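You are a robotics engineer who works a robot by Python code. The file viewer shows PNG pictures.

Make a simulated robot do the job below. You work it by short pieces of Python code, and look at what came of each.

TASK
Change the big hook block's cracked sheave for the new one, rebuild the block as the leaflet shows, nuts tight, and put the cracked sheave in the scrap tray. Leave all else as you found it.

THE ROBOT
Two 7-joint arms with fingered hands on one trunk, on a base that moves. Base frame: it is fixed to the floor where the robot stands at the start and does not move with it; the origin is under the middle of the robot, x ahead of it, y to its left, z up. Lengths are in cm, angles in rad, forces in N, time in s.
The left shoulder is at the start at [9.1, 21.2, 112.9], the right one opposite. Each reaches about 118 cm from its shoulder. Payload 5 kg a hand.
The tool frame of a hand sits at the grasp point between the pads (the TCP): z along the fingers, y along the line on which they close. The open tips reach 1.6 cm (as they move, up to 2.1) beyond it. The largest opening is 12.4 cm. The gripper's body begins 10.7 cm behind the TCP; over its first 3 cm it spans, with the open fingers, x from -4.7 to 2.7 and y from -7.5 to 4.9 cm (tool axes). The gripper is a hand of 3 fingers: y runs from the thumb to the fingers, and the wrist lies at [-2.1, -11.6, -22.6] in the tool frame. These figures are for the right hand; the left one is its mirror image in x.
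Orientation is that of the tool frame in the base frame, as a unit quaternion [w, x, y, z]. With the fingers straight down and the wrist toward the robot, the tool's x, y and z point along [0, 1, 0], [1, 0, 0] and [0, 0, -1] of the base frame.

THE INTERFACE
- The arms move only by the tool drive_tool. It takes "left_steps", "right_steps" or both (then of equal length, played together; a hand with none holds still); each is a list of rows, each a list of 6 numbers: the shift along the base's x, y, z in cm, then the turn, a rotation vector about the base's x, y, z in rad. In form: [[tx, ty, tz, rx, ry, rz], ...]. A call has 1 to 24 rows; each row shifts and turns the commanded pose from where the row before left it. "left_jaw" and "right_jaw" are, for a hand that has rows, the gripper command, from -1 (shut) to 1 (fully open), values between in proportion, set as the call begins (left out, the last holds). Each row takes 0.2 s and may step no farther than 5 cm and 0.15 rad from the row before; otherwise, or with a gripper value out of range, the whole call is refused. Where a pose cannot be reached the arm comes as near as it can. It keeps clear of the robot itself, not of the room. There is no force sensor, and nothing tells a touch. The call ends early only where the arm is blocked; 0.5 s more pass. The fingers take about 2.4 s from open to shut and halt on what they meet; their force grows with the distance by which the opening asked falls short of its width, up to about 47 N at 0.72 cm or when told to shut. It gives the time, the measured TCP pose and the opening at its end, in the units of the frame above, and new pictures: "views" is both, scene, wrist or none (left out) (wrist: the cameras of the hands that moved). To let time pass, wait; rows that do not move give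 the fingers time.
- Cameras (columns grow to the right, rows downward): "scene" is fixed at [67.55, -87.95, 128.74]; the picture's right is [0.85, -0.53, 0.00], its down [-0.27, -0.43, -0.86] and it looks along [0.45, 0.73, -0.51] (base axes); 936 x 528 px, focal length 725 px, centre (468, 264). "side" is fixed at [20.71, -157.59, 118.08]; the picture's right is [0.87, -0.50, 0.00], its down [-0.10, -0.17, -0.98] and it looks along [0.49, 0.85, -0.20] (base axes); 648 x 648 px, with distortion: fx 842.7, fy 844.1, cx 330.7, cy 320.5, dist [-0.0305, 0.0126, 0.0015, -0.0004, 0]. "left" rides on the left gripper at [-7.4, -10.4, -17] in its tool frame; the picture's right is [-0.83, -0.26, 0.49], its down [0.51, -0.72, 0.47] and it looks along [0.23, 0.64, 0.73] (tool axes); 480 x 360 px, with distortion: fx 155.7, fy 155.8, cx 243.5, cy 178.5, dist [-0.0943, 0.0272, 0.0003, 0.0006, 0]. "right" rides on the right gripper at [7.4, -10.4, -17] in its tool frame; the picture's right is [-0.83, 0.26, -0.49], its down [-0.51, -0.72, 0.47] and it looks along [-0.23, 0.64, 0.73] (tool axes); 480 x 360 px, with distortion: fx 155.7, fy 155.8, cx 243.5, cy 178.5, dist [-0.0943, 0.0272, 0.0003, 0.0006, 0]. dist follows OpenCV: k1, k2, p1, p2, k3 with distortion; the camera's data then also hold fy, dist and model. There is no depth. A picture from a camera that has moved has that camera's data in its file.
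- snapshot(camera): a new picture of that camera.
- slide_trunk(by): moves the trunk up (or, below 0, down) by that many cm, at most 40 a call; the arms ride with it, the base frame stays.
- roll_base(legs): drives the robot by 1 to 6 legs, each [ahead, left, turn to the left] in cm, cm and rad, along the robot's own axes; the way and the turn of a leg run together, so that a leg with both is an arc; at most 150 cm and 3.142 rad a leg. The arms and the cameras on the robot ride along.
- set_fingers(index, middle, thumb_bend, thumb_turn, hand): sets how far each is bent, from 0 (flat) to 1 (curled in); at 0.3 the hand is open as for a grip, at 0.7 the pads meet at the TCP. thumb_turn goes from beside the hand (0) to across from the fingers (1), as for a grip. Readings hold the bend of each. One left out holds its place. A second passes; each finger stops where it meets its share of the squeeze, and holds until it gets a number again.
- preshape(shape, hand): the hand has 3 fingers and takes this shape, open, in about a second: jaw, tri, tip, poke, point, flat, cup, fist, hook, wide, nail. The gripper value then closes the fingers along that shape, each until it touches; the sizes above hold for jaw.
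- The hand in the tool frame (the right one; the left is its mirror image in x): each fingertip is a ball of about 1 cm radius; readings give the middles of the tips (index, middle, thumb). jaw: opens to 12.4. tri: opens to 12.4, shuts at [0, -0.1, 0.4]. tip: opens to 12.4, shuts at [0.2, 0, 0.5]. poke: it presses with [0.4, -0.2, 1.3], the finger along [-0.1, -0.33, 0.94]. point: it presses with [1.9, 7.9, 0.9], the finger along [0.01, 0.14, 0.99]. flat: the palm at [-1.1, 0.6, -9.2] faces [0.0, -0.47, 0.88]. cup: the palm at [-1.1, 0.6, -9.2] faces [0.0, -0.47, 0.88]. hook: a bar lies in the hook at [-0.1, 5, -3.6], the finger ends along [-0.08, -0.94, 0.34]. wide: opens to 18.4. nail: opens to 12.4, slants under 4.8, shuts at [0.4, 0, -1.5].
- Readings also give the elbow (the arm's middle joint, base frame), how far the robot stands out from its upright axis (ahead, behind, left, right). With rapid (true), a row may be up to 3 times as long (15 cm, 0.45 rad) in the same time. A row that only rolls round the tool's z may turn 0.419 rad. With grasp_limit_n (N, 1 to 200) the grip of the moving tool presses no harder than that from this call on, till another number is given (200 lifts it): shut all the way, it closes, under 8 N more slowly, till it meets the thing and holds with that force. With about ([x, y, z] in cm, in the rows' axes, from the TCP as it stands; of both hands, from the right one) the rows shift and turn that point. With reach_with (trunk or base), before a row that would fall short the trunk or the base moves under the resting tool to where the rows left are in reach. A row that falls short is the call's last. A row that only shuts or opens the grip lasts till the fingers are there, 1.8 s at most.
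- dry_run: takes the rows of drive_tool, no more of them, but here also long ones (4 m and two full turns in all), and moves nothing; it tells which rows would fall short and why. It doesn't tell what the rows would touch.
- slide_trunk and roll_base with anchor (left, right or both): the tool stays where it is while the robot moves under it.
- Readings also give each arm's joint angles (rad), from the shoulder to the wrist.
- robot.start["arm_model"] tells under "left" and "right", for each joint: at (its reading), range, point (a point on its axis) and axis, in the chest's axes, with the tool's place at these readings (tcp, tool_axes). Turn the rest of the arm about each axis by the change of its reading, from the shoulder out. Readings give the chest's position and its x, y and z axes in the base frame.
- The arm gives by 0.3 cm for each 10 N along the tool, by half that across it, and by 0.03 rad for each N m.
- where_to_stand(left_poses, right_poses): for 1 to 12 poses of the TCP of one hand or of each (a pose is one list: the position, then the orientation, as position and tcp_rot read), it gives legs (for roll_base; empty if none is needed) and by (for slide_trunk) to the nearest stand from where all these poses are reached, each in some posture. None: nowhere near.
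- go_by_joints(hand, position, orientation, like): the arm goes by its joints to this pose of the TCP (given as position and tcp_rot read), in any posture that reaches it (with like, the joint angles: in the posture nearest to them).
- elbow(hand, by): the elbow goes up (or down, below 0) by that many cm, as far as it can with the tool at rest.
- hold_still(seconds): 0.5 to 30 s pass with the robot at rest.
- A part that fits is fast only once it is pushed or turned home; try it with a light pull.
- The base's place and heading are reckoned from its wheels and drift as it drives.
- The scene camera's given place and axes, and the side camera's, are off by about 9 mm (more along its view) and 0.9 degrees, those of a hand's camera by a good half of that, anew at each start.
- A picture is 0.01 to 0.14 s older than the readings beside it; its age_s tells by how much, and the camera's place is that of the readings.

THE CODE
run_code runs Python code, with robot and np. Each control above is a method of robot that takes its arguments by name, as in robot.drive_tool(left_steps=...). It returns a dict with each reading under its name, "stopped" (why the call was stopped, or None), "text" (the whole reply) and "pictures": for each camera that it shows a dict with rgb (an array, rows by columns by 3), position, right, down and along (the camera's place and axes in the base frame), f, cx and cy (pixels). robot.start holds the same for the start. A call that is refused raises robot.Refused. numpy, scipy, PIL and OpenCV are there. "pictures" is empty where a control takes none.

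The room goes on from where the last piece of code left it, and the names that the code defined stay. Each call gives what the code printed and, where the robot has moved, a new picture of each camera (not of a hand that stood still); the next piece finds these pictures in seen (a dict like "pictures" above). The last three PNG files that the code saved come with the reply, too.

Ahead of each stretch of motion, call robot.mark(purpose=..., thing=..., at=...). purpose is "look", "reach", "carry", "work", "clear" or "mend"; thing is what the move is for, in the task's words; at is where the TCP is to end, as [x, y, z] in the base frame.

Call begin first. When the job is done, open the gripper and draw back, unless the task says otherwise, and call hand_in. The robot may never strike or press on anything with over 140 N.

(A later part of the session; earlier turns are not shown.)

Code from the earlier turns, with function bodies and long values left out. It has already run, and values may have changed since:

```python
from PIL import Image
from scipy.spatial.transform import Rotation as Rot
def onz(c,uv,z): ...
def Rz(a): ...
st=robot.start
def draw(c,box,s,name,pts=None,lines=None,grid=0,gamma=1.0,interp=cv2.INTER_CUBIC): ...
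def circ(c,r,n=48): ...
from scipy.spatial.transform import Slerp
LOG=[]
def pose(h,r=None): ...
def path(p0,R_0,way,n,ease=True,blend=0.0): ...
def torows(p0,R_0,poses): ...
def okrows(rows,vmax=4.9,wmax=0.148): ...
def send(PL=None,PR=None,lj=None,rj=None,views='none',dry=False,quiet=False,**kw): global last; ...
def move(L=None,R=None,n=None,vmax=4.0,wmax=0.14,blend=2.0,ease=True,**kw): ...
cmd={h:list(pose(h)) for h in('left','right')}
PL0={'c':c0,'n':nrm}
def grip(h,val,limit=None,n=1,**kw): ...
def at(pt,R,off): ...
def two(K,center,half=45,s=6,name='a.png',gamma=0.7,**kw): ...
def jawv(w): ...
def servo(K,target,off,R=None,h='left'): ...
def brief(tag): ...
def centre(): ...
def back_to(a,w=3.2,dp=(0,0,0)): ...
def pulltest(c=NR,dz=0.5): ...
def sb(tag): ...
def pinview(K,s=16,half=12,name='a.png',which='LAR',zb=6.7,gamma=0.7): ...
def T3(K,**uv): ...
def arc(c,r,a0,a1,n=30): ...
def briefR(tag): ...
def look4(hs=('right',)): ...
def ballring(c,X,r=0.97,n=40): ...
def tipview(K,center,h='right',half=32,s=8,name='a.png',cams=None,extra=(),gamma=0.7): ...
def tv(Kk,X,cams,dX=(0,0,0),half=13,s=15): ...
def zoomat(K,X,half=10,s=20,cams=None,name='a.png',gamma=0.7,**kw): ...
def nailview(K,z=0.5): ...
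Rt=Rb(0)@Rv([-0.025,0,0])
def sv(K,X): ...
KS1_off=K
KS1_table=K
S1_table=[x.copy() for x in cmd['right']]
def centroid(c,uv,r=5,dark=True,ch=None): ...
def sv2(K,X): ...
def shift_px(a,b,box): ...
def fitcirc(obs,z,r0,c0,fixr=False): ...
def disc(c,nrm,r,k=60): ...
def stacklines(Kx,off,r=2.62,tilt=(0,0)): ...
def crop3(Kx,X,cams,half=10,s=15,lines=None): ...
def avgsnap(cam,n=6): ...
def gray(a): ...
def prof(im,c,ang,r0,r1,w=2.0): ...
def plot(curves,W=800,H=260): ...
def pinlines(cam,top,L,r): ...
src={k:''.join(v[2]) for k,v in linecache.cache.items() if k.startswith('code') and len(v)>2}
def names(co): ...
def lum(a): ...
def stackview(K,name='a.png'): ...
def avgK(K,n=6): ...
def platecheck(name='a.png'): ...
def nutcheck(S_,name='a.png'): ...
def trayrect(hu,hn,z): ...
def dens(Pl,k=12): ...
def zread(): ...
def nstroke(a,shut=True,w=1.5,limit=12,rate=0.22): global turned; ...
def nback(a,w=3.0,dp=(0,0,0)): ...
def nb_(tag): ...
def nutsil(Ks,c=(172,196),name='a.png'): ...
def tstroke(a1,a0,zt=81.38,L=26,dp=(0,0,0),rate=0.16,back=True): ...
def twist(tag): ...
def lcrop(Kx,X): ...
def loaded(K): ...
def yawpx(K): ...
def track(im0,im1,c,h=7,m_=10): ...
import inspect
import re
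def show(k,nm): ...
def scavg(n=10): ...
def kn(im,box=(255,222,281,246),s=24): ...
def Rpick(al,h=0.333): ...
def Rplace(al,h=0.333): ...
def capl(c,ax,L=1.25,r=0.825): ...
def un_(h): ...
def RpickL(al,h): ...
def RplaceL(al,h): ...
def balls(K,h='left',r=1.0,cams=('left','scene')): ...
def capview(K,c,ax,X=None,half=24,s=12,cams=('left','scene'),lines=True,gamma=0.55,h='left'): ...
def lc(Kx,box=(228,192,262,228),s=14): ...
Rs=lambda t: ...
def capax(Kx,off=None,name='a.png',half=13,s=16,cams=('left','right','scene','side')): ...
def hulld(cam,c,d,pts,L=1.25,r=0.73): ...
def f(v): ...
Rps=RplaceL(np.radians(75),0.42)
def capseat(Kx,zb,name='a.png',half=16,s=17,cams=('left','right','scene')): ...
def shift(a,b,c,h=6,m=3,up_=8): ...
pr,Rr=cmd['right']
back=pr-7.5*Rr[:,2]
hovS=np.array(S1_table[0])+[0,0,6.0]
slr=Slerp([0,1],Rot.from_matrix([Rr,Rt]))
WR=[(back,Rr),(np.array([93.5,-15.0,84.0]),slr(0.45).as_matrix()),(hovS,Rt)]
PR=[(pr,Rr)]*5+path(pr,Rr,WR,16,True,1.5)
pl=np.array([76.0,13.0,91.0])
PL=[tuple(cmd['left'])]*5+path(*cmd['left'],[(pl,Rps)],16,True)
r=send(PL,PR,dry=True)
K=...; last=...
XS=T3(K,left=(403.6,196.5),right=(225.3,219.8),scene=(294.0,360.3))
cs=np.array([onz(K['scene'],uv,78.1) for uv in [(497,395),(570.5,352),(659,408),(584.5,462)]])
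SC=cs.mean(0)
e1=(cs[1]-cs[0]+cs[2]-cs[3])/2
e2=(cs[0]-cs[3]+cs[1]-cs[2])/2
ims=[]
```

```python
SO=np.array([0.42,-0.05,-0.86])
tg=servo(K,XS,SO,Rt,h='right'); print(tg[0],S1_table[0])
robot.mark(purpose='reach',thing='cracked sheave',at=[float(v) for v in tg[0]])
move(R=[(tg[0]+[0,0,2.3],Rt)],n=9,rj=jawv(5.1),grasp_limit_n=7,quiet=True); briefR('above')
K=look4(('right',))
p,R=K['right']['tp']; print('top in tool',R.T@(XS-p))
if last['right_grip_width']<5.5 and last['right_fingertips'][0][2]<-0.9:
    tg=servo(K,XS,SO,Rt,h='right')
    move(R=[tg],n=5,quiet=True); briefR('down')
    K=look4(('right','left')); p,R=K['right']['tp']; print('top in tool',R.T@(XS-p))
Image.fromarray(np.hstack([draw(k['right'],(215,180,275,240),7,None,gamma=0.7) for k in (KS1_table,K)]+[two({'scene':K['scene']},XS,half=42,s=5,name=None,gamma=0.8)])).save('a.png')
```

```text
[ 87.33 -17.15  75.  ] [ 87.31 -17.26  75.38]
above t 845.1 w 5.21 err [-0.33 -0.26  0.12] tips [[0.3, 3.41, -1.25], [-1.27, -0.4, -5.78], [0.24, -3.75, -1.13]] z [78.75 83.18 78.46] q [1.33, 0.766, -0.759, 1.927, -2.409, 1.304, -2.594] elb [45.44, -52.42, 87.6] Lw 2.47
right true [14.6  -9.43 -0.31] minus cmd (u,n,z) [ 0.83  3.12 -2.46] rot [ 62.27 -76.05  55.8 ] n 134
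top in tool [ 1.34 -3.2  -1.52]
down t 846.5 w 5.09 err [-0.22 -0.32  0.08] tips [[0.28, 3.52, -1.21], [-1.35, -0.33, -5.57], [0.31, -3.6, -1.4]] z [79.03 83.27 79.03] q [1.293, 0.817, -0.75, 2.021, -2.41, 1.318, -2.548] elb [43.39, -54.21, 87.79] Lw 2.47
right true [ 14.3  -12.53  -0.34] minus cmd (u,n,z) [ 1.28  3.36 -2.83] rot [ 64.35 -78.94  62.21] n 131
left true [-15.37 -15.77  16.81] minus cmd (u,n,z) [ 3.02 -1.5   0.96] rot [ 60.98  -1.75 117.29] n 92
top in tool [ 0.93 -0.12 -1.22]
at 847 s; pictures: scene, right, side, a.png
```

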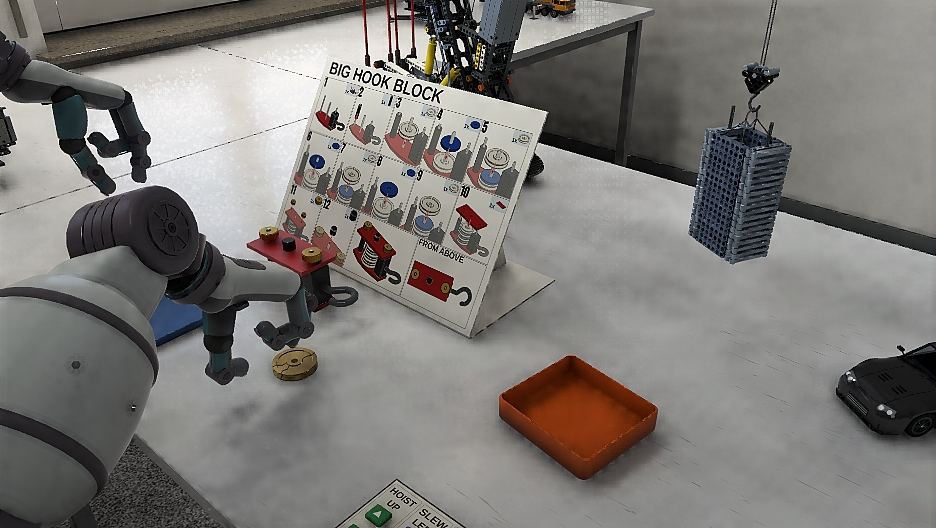

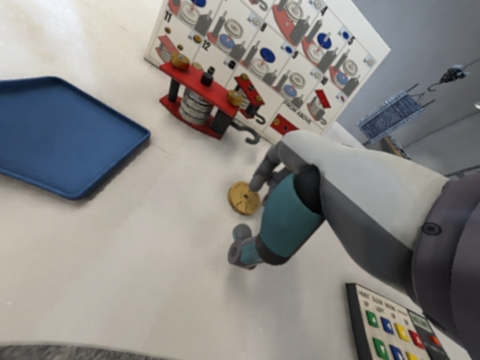

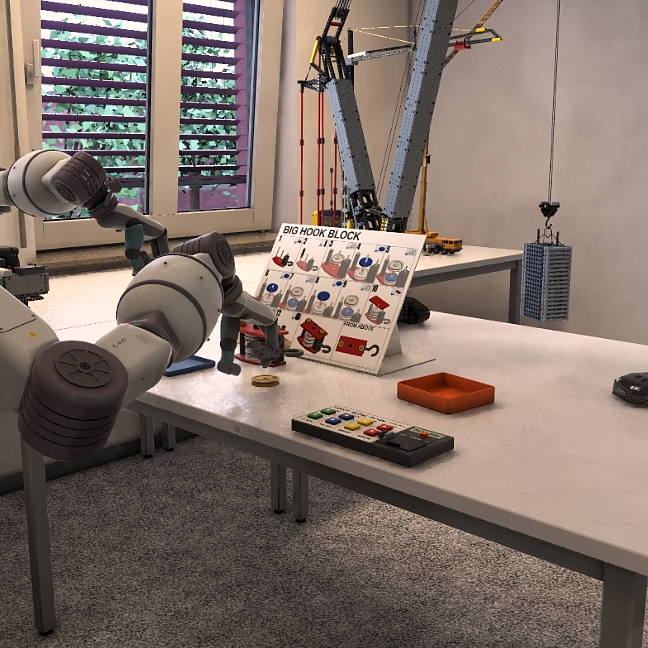

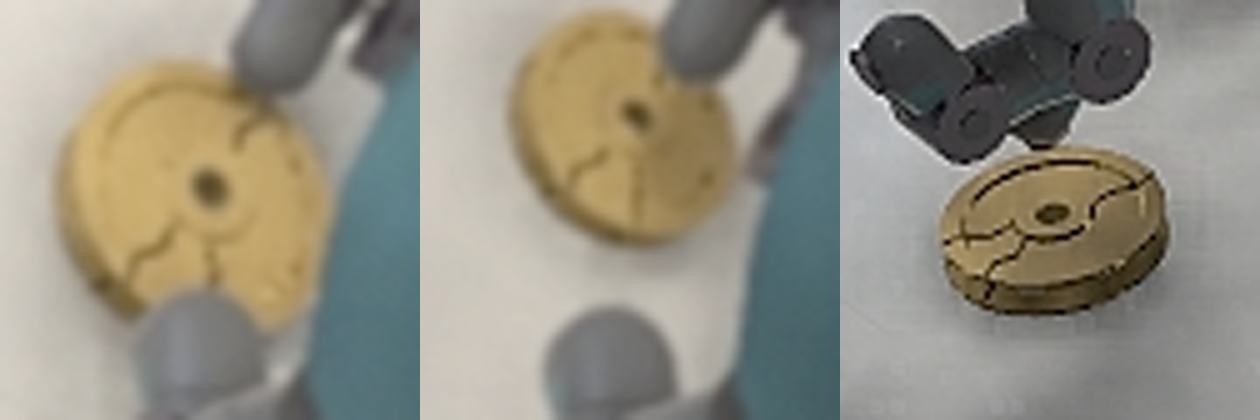

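```python
def names(f,seen_=None,depth=0):
    seen_=seen_ if seen_ is not None else set()
    def co(c):
        out=set(c.co_names)
        for k in c.co_consts:
            if hasattr(k,'co_names'): out|=co(k)
        return out
    for n_ in co(f.__code__):
        if n_ in globals() and n_ not in seen_:
            seen_.add(n_); g=globals()[n_]
            if inspect.isfunction(g) and g.__code__.co_filename.startswith('code'): names(g,seen_)
    return seen_
nn=names(look4); print([(n_,type(globals()[n_]).__name__) for n_ in nn])
for k in src:
    for nm in ('SC','cs','e1','e2','XS','SO'):
        if nm in nn and re.search(r'(^|[;\s,])'+nm+r'\s*=[^=]',src[k]): print(k,nm,[l for l in src[k].split('\n') if re.search(r'(^|[;\s,])'+nm+r'\s*=[^=]',l)])
```

```text
[('e1', 'ndarray'), ('lmove', 'function'), ('onplane', 'function'), ('leafX', 'function'), ('snap', 'function'), ('LC', 'ndarray'), ('B', 'dict'), ('orth', 'function'), ('cal', 'dict'), ('mount', 'function'), ('ray', 'function'), ('cmd', 'dict'), ('T', 'ndarray'), ('robot', 'Robot'), ('pose', 'function'), ('fix', 'function'), ('MNT', 'dict'), ('rv', 'function'), ('camK', 'function'), ('REF', 'ndarray'), ('cv2', 'module'), ('locate', 'function'), ('PL0', 'dict'), ('DR', 'ndarray'), ('truepose', 'function'), ('leafmatch', 'function'), ('last', 'dict'), ('camR', 'function'), ('Rz', 'function'), ('Rv', 'function'), ('c_', 'dict'), ('proj', 'function'), ('x', 'ndarray'), ('e2', 'ndarray'), ('np', 'module'), ('refmask', 'ndarray'), ('LM', 'ndarray'), ('tob', 'function'), ('q2R', 'function'), ('Rot', 'type'), ('look', 'function'), ('r_', 'list'), ('vcam', 'function'), ('least_squares', 'function'), ('gray', 'function'), ('S', 'dict'), ('plx', 'ndarray'), ('plane', 'function')]
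code13 e1 ["PL0={'c':c0,'n':nrm}; e1=np.cross(nrm,[0,0,1.]);e1/=np.linalg.norm(e1);e2=np.cross(nrm,e1); plx=np.zeros(3)"]
code13 e2 ["PL0={'c':c0,'n':nrm}; e1=np.cross(nrm,[0,0,1.]);e1/=np.linalg.norm(e1);e2=np.cross(nrm,e1); plx=np.zeros(3)"]
code67 e1 ["    Kb=look(['right']); Kb['scene']=fix(snap('scene'),'scene'); e1=last['left_position'][2]-cmd['left'][0][2]"]
at 847 s; pictures: none, as the robot has not moved
```

```python
sc1,sc2=e1.copy(),e2.copy()
e1=np.cross(PL0['n'],[0,0,1.]); e1/=np.linalg.norm(e1); e2=np.cross(PL0['n'],e1)
K=look4(('right','left')); p,R=K['right']['tp']; print('top in tool',R.T@(XS-p))
X2=T3(K,right=(245.8,196.4),scene=(294.2,360.3))
```

```text
right true [ 13.23 -16.08   2.69] minus cmd (u,n,z) [ 0.21 -0.19  0.2 ] rot [ 2.31 -3.46  1.17] n 183
left true [-18.86 -14.32  16.47] minus cmd (u,n,z) [-0.47 -0.05  0.62] rot [-2.43 -0.57 14.16] n 170
top in tool [-0.15  3.21  1.88]
[ 86.96 -16.97  76.06] blk [ 13.87 -11.3    0.99] [[0.1, -0.1], [-0.1, 0.1]]
at 847 s; pictures: none, as the robot has not moved
```

```python
tg=servo(K,XS,SO,Rt,h='right'); print(tg[0])
robot.mark(purpose='reach',thing='cracked sheave',at=[float(v) for v in tg[0]])
move(R=[(tg[0]+[0,0,2.1],Rt),(tg[0]+[0,0,0.05],Rt)],n=8,blend=0.7,quiet=True); briefR('down')
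K=look4(('right',)); p,R=K['right']['tp']; print('top in tool',R.T@(XS-p))
def sview(K,X): return np.hstack([draw(k['right'],(215,180,275,240),7,None,gamma=0.7) for k in (KS1_table,K)]+[two({'scene':K['scene']},X,half=42,s=5,name=None,gamma=0.8)])
Image.fromarray(sview(K,XS)).save('a.png')
```

```text
[ 87.27 -17.03  74.98]
down t 848.5 w 5.09 err [-0.4  -0.09 -0.  ] tips [[0.28, 3.52, -1.21], [-1.35, -0.33, -5.57], [0.31, -3.6, -1.4]] z [76.33 80.58 76.34] q [1.3, 0.761, -0.768, 1.916, -2.435, 1.272, -2.594] elb [44.35, -52.37, 86.58] Lw 2.47
right true [ 13.71 -12.84   0.18] minus cmd (u,n,z) [ 0.08 -0.27  0.3 ] rot [ 2.07 -1.4   1.41] n 191
top in tool [ 0.29  0.03 -0.71]
at 849 s; pictures: scene, right, side, a.png
```

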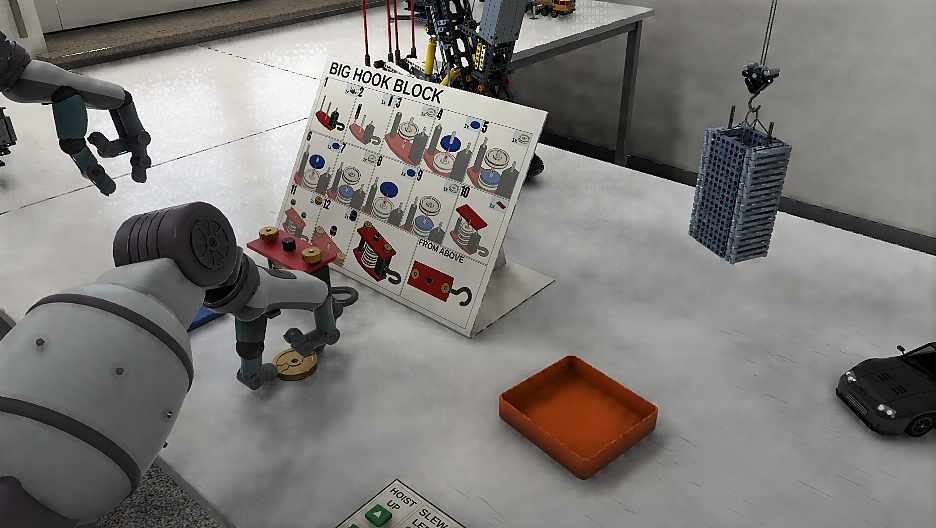

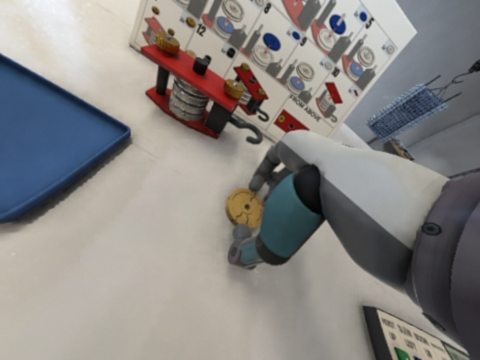

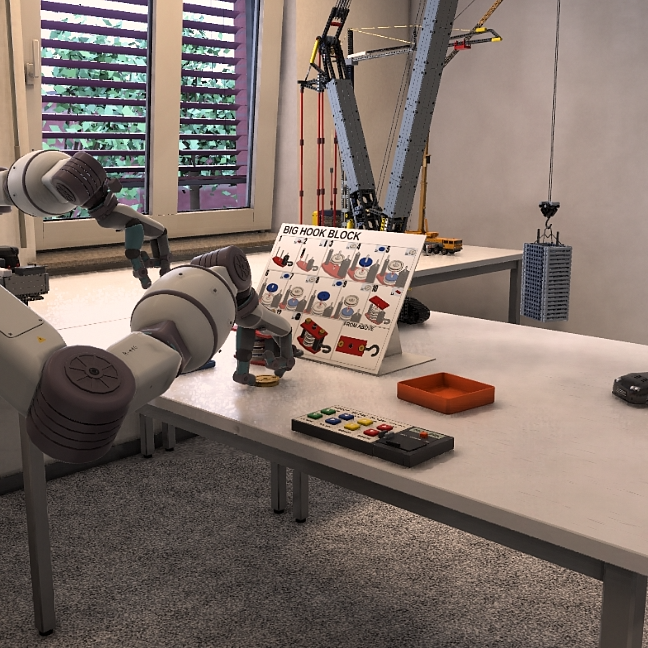

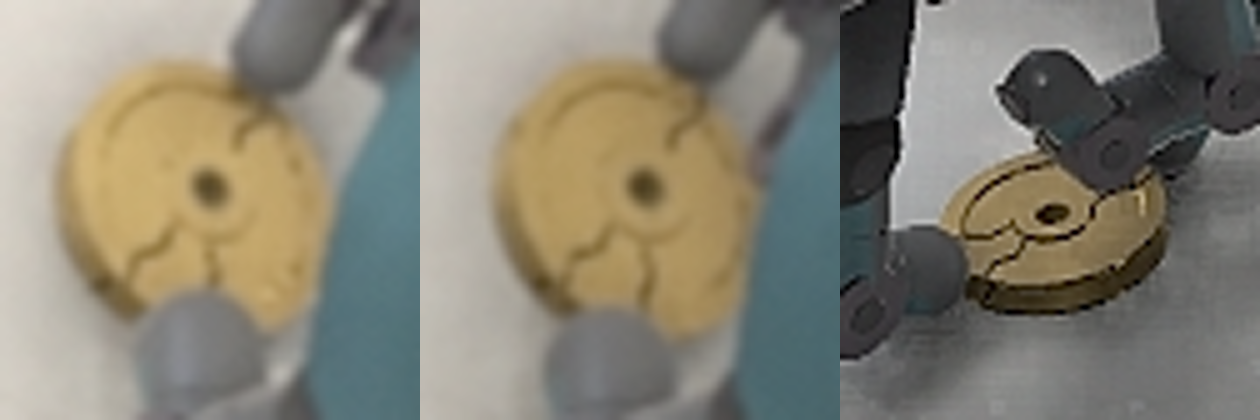

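```python
move(R=[(cmd['right'][0]+[0,0,-0.16],Rt)],n=2,quiet=True)
grip('right',jawv(3.5),limit=7,n=3,quiet=True); briefR('grip')
K=look4(('right',)); Kg=K; a=sview(K,XS); p,R=K['right']['tp']; print('top in tool',R.T@(XS-p))
if 3.8<last['right_grip_width']<4.8:
    robot.mark(purpose='carry',thing='cracked sheave',at=[float(SC[0]),float(SC[1]),75.5])
    p0=cmd['right'][0].copy()
    send(PR=[(p0+[0,0,z],Rt) for z in (0.1,0.25,0.45,0.7,0.9,1.0)],quiet=True); briefR('lift')
    K=look4(('right',)); a=np.vstack([a,sview(K,XS+[0,0,1])])
    print(shift(Kg['right']['rgb'],K['right']['rgb'],(245,208),8))
Image.fromarray(a).save('a.png')
```

```text
grip t 850.7 w 4.35 err [-0.25 -0.32  0.24] tips [[0.25, 3.14, -1.41], [-1.28, -0.51, -6.69], [0.26, -3.3, -1.61]] z [76.6  81.77 76.64] q [1.299, 0.763, -0.768, 1.913, -2.436, 1.267, -2.595] elb [44.22, -52.27, 86.77] Lw 2.47
right true [ 13.78 -12.79   0.07] minus cmd (u,n,z) [ 0.14 -0.21  0.34] rot [ 2.37 -3.32  1.55] n 188
top in tool [ 0.35 -0.02 -0.82]
lift t 852.3 w 4.35 err [-0.12 -0.17  0.26] tips [[0.25, 3.14, -1.41], [-1.36, -0.32, -7.06], [0.26, -3.3, -1.61]] z [77.62 83.17 77.66] q [1.312, 0.763, -0.766, 1.918, -2.426, 1.283, -2.594] elb [44.81, -52.74, 87.25] Lw 2.47
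right true [ 13.76 -12.7    0.98] minus cmd (u,n,z) [ 0.12 -0.12  0.26] rot [ 1.97 -2.02  1.77] n 197
(array([-0.12, -0.12]), 0.96)
at 852 s; pictures: scene, right, side, a.png
```

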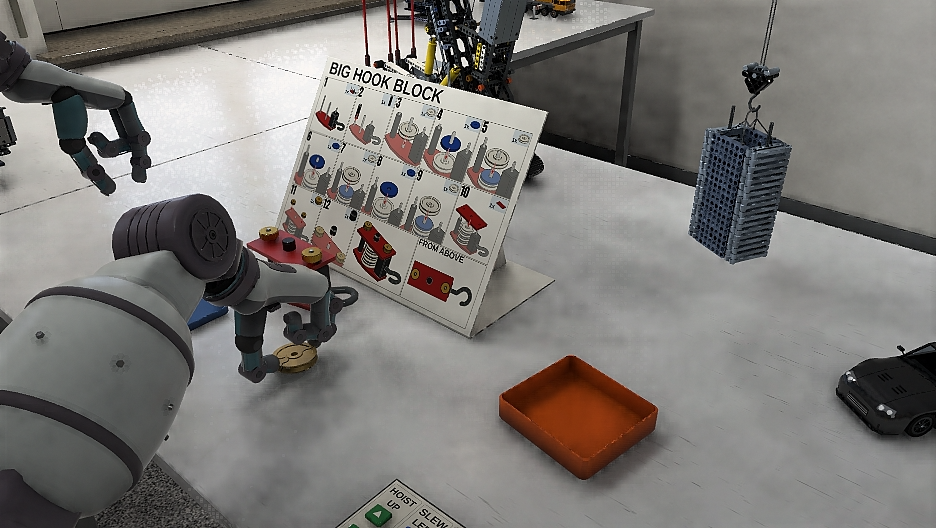

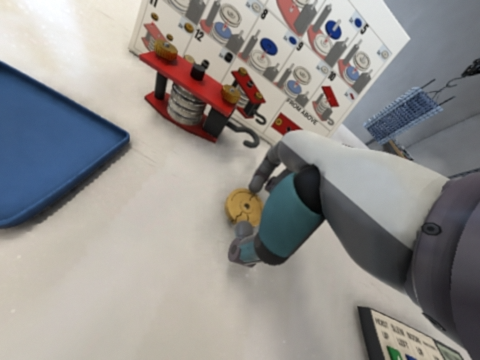

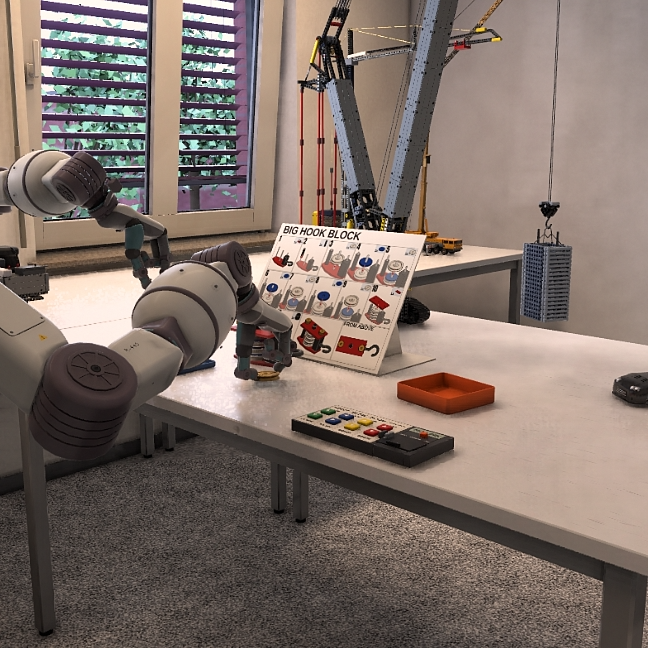

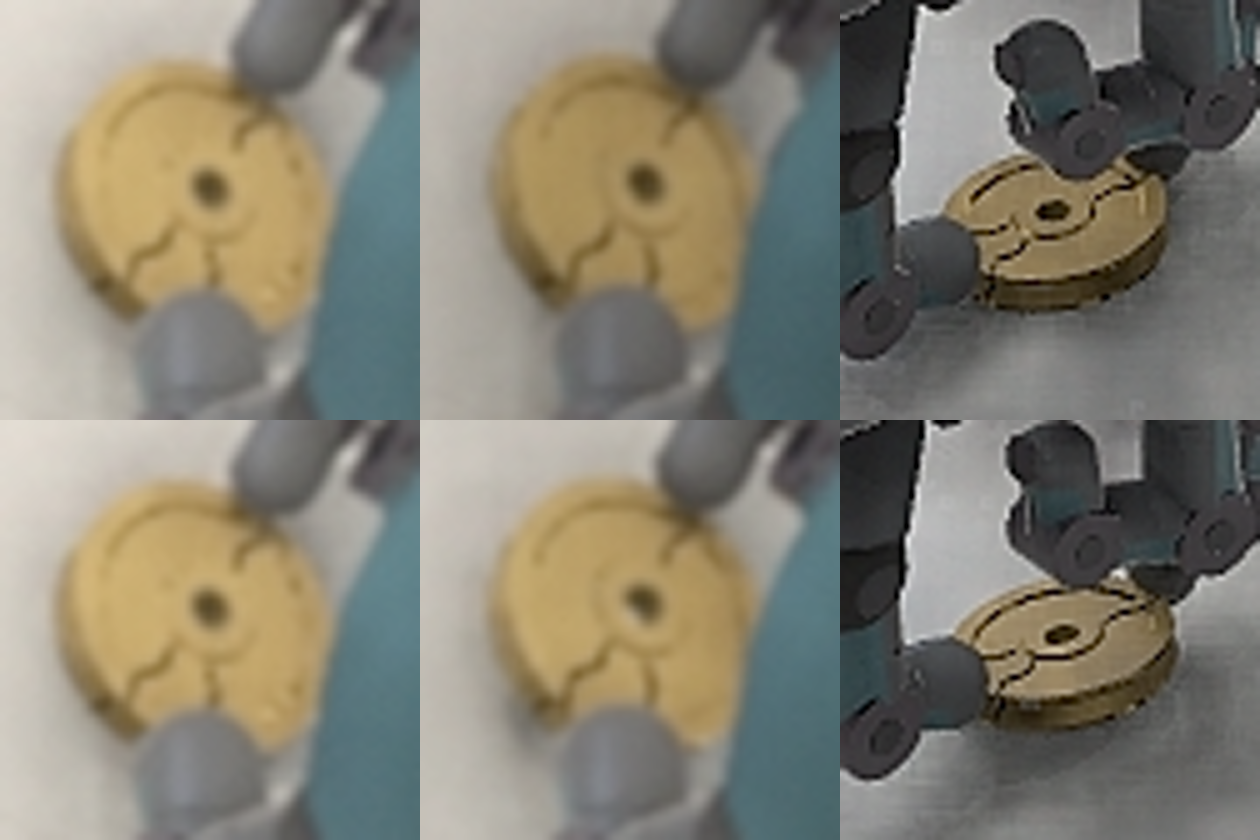

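```python
print('leaflet corner',onz(K['scene'],(470,337),75.12))
dg=(sc1-sc2)[:2]; hd_=np.arctan2(dg[1],dg[0]); h0=np.arctan2(Rt[1,1],Rt[0,1]); print(hd_,h0)
Rsc=Rz(hd_-h0)@Rt; dv=np.array([np.cos(hd_),np.sin(hd_),0])
pS=at(np.r_[SC[:2],0]+0.85*dv,Rsc,[0.33,0,0]); pS[2]=79.3
way=[(np.array([92.5,-24.5,77.2]),Rz(0.27*(hd_-h0))@Rt),(np.array([97.5,-31.5,79.6]),Rz(0.56*(hd_-h0))@Rt),(pS,Rsc)]
PR=path(*cmd['right'],way,22,True,2.0)
r=send(None,PR+[(pS-[0,0,4.0],Rsc)],dry=True)
if 'would fall short' not in r['text']:
    robot.mark(purpose='carry',thing='cracked sheave',at=[float(pS[0]),float(pS[1]),75.3])
    send(None,PR,quiet=True); briefR('over tray')
    K=look4(('right',)); print(shift(Kg['right']['rgb'],K['right']['rgb'],(245,208),8))
    rim=np.vstack([np.linspace(cs[i],cs[(i+1)%4],12) for i in range(4)])
    p,R=K['right']['tp']; print(p-cmd['right'][0], pose('right')[0]-cmd['right'][0])
    Image.fromarray(np.hstack([two({k:K[k]},SC,half=hh,s=ss,name=None,gamma=0.8,lines=[rim,circ(p+R@SO,2.62)]) for k,hh,ss in (('right',70,5),('scene',100,3.5))])).save('a.png')
```

```text
leaflet corner [108.24 -23.12  75.12]
-0.6822967155177206 0.2838344178583193
every row is in reach
right fingertips at the last pose, as now bent (base frame): [[112.4, -45.5, 76.9], [108.5, -44.5, 82.5], [107.3, -41.4, 77.0]]
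over tray t 857.0 w 4.31 err [-0.31 -0.19  0.14] tips [[0.25, 3.14, -1.41], [-1.36, -0.32, -7.06], [0.22, -3.25, -1.56]] z [80.92 86.48 80.93] q [1.716, 0.648, -0.922, 1.096, -2.611, 1.333, -2.131] elb [56.05, -47.32, 97.01] Lw 2.47
few matches 0
(array([-0.25,  0.75]), 0.81)
[-0.31 -0.19  0.14] [-0.31 -0.19  0.14]
at 857 s; pictures: scene, right, side, a.png
```

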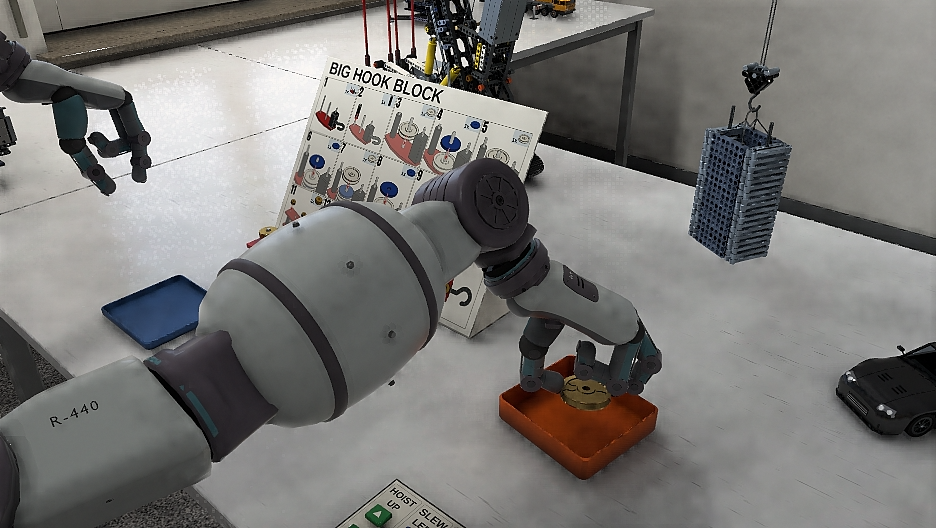

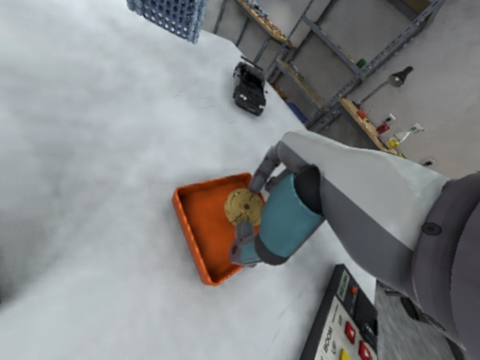

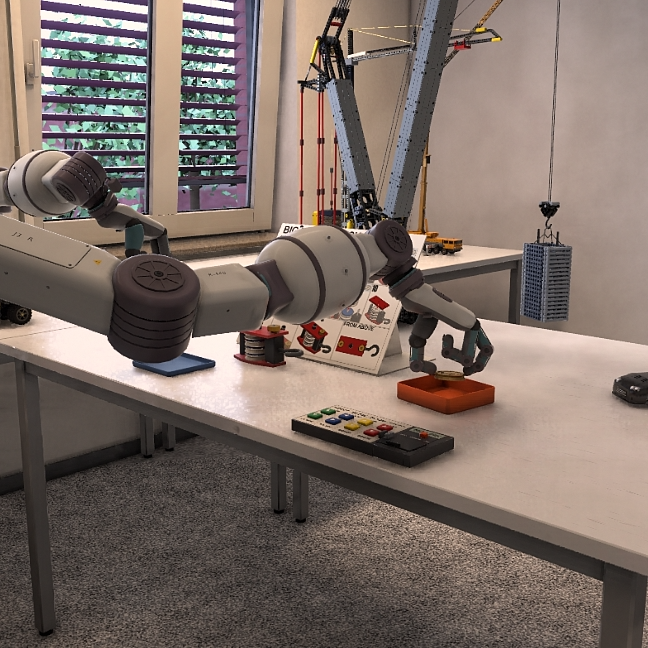

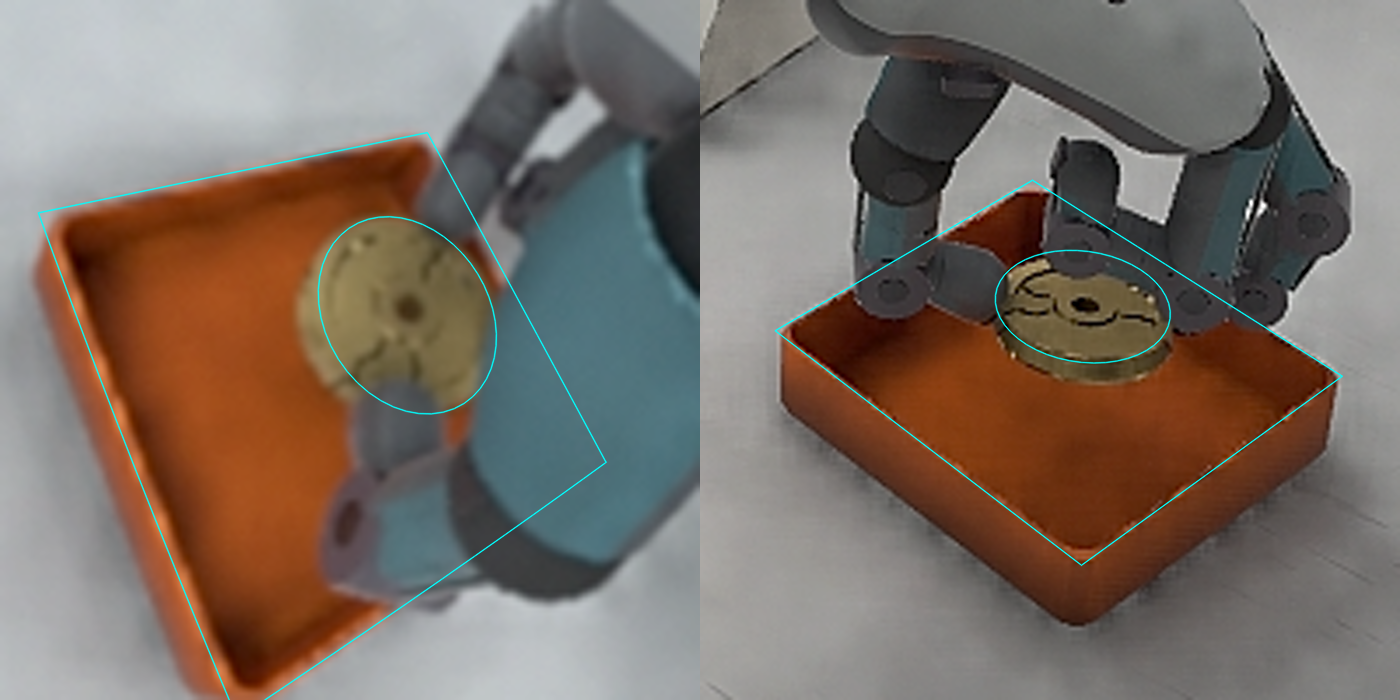

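```python
Kov=K
lat=np.array([-dv[1],dv[0],0])
pD=pS-0.6*dv+0.4*lat
move(R=[(np.r_[pD[:2],78.8],Rsc),(np.r_[pD[:2],75.45],Rsc)],n=9,blend=0.4,quiet=True); briefR('down')
K=look4(('right',)); print(shift(Kov['right']['rgb'],K['right']['rgb'],(245,208),8), shift(Kov['scene']['rgb'],K['scene']['rgb'],(583,468),10))
p,R=K['right']['tp']
Image.fromarray(np.hstack([two({k:K[k]},SC,half=hh,s=ss,name=None,gamma=0.8,lines=[rim]) for k,hh,ss in (('right',70,5),('scene',100,3.5))])).save('a.png')
```

```text
down t 859.2 w 4.34 err [-0.27 -0.11  0.16] tips [[0.25, 3.14, -1.41], [-1.36, -0.32, -7.06], [0.22, -3.25, -1.56]] z [77.08 82.66 77.11] q [1.679, 0.637, -0.939, 1.084, -2.627, 1.29, -2.1] elb [55.65, -47.12, 95.47] Lw 2.47
few matches 0
(array([ 0.12, -0.38]), 0.9) (array([-0.12,  0.  ]), 0.97)
at 859 s; pictures: scene, right, side, a.png
```

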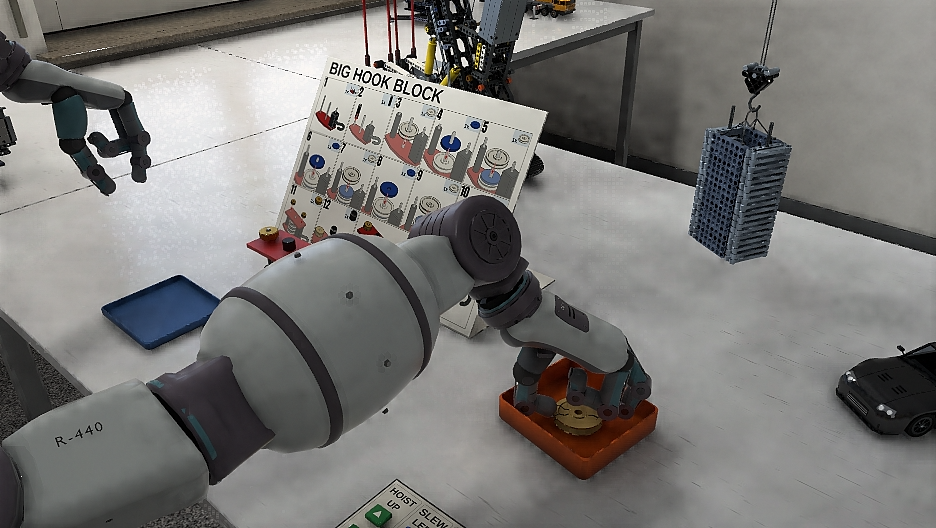

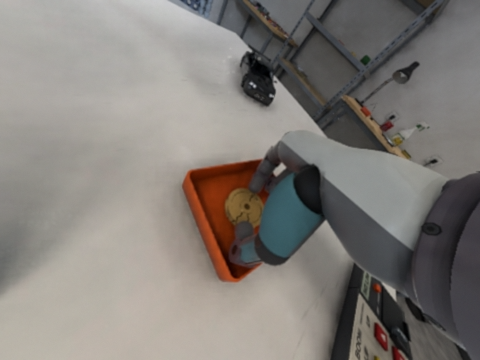

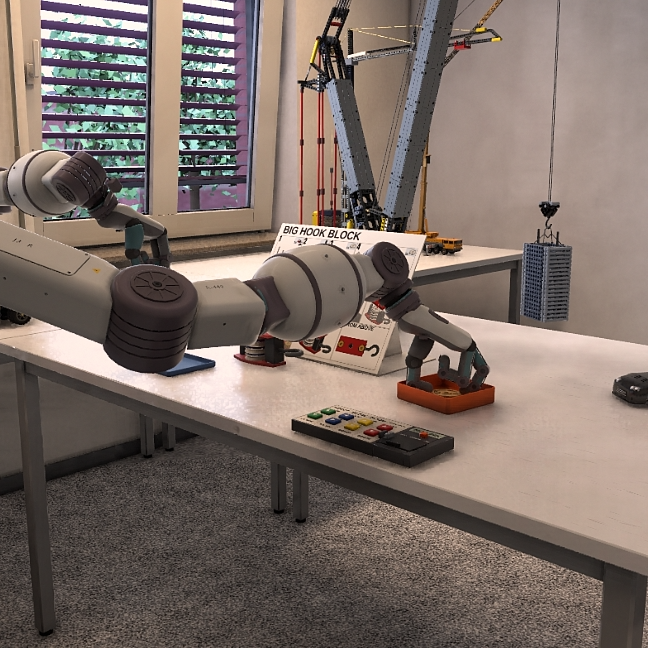

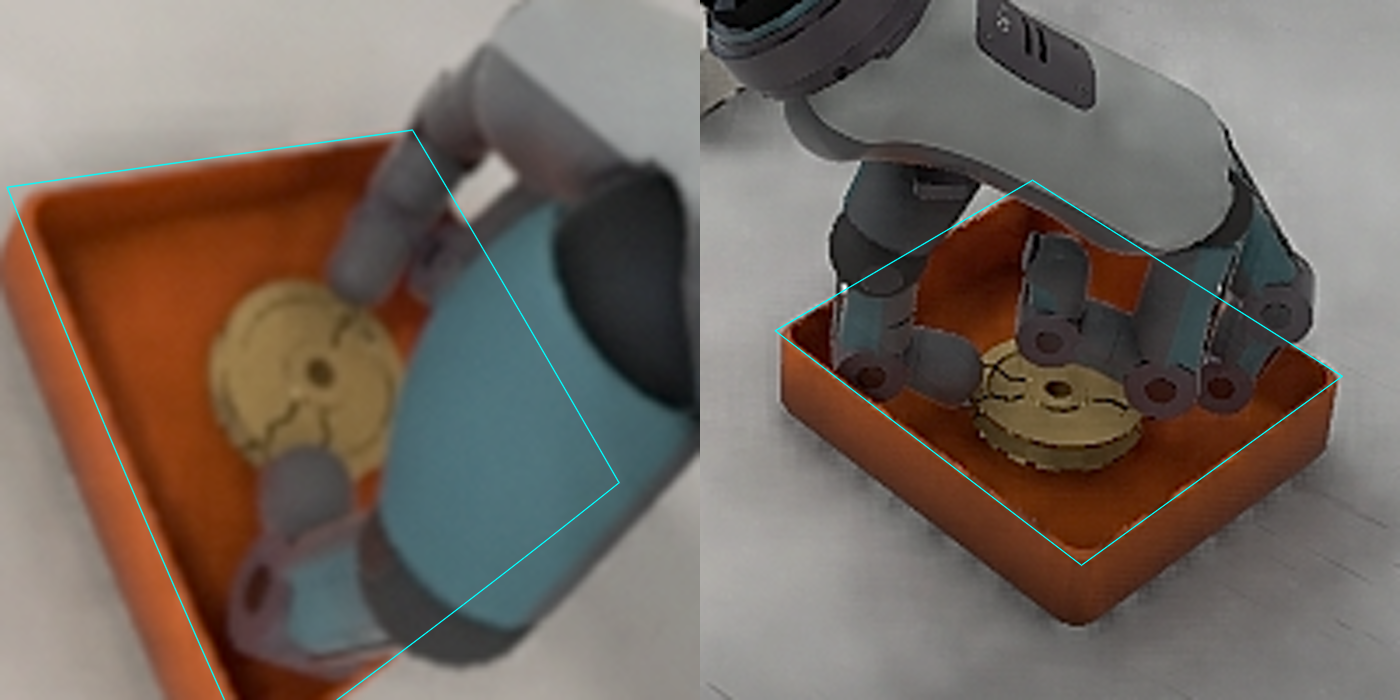

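```python
rest=np.array([80.0,-38.0,93.0])
robot.mark(purpose='clear',thing='cracked sheave',at=[float(v) for v in rest])
grip('right',jawv(5.1),n=3,quiet=True); briefR('open')
p0=cmd['right'][0].copy()
move(R=[(p0+[0,0,6.5],Rsc)],n=6,quiet=True); briefR('up')
Ku=look4(('right',))
Image.fromarray(np.hstack([two({k:Ku[k]},SC,half=hh,s=ss,name=None,gamma=0.8,lines=[rim]) for k,hh,ss in (('right',70,5),('scene',100,3.5))])).save('a.png')
```

```text
open t 860.5 w 5.08 err [-0.27 -0.1   0.13] tips [[0.3, 3.44, -1.13], [-1.36, -0.53, -5.71], [0.19, -3.77, -1.47]] z [76.79 81.27 76.97] q [1.679, 0.637, -0.939, 1.084, -2.627, 1.29, -2.1] elb [55.51, -47.31, 95.89] Lw 2.47
up t 862.0 w 5.08 err [-0.3  -0.25 -0.03] tips [[0.3, 3.44, -1.13], [-1.3, -0.47, -5.67], [0.19, -3.77, -1.47]] z [83.13 87.57 83.31] q [1.745, 0.66, -0.935, 1.129, -2.592, 1.372, -2.124] elb [56.02, -48.3, 98.71] Lw 2.47
few matches 0
at 862 s; pictures: scene, right, side, a.png
```

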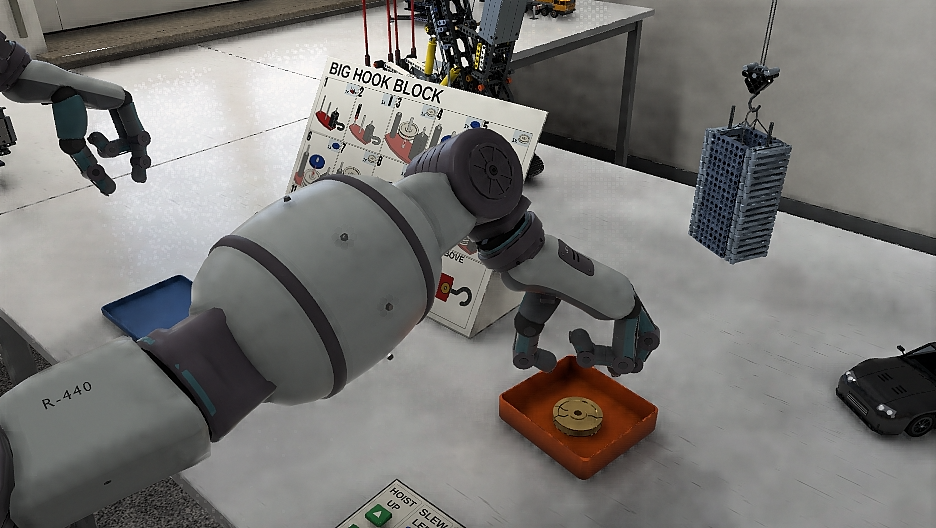

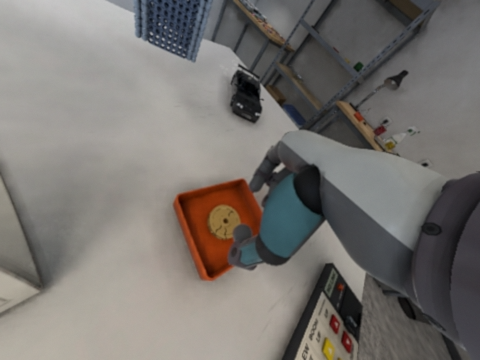

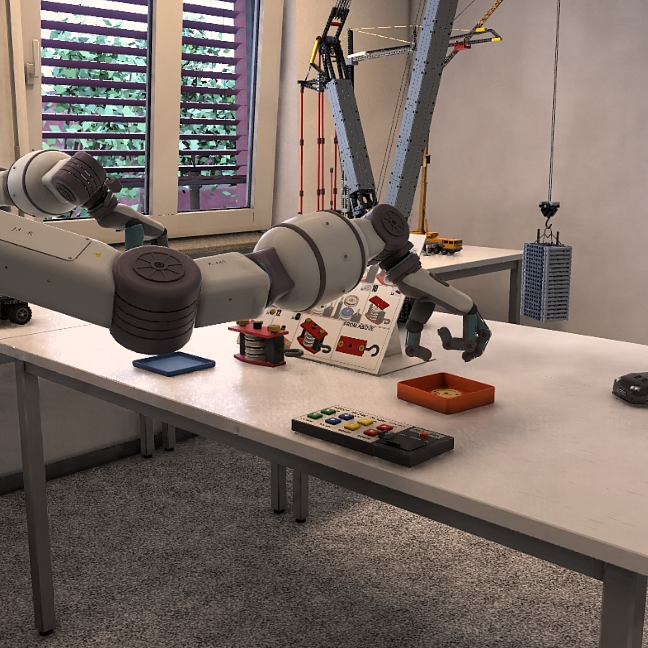

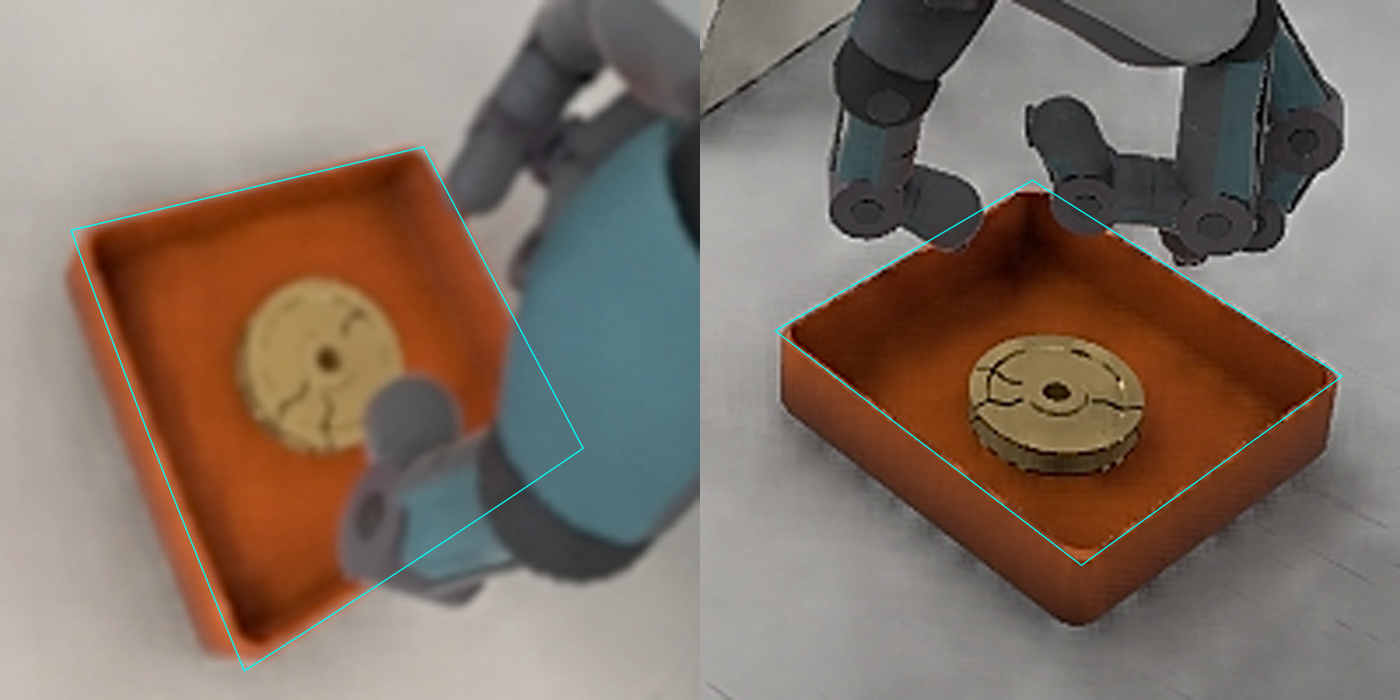

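```python
print(st['right_position'],st['left_position'])
Rrest=Rz(0.45)@Rsc
rest=np.array([68.0,-27.0,93.0])
p0=cmd['right'][0].copy()
PR=path(*cmd['right'],[(p0+[-6,1,7],Rsc),(rest,Rrest)],16,True,3.0)
PL=path(*cmd['left'],[(np.array([70.0,19.0,94.0]),Rps)],16,True)
r=send(PL,PR,dry=True)
if 'would fall short' not in r['text'] and okrows(torows(*cmd['right'],PR)):
    robot.mark(purpose='clear',thing='hands',at=[float(v) for v in rest])
    send(PL,PR,lj=1,rj=1,quiet=True); briefR('rest')
sF=scavg(10); dF=np.mean([robot.snapshot(camera='side')['pictures']['side']['rgb'].astype(float) for _ in range(10)],0)
s0=st['pictures']['scene']['rgb']; d0=st['pictures']['side']['rgb']
Image.fromarray(np.vstack([s0,sF.astype(np.uint8)])).save('a.png')
def cr(im,box,s): 
    a=np.asarray(im,float)[box[1]:box[3],box[0]:box[2]]; a=np.clip((a/255.)**0.7,0,1)*255
    return np.array(Image.fromarray(a.astype(np.uint8)).resize((a.shape[1]*s,a.shape[0]*s),Image.BICUBIC))
Image.fromarray(np.hstack([cr(s0,(240,212,380,322),6),cr(sF,(240,212,380,322),6)])).save('b.png')
Image.fromarray(np.hstack([cr(d0,(222,310,322,376),8),cr(dF,(222,310,322,376),8)])).save('c.png')
```

```text
[66.13, -35.26, 97.9] [69.5, 29.71, 91.54]
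every row is in reach
left fingertips at the last pose, as now bent (base frame): [[72.0, 20.1, 94.1], [68.3, 21.8, 99.6], [67.7, 18.4, 94.1]]
right fingertips at the last pose, as now bent (base frame): [[71.2, -27.7, 94.4], [66.9, -28.4, 98.8], [64.2, -26.2, 94.4]]
rest t 865.6 w 11.62 err [-0.33 -0.24  0.28] tips [[-0.02, 7.12, 0.23], [-1.3, -0.47, -5.67], [-0.03, -7.2, 0.15]] z [93.25 98.92 92.93] q [1.522, 1.197, -0.777, 2.485, -2.234, 1.703, -1.852] elb [36.61, -64.67, 103.0] Lw 11.55
at 866 s; pictures: scene, right, left, side, a.png, b.png, c.png
```

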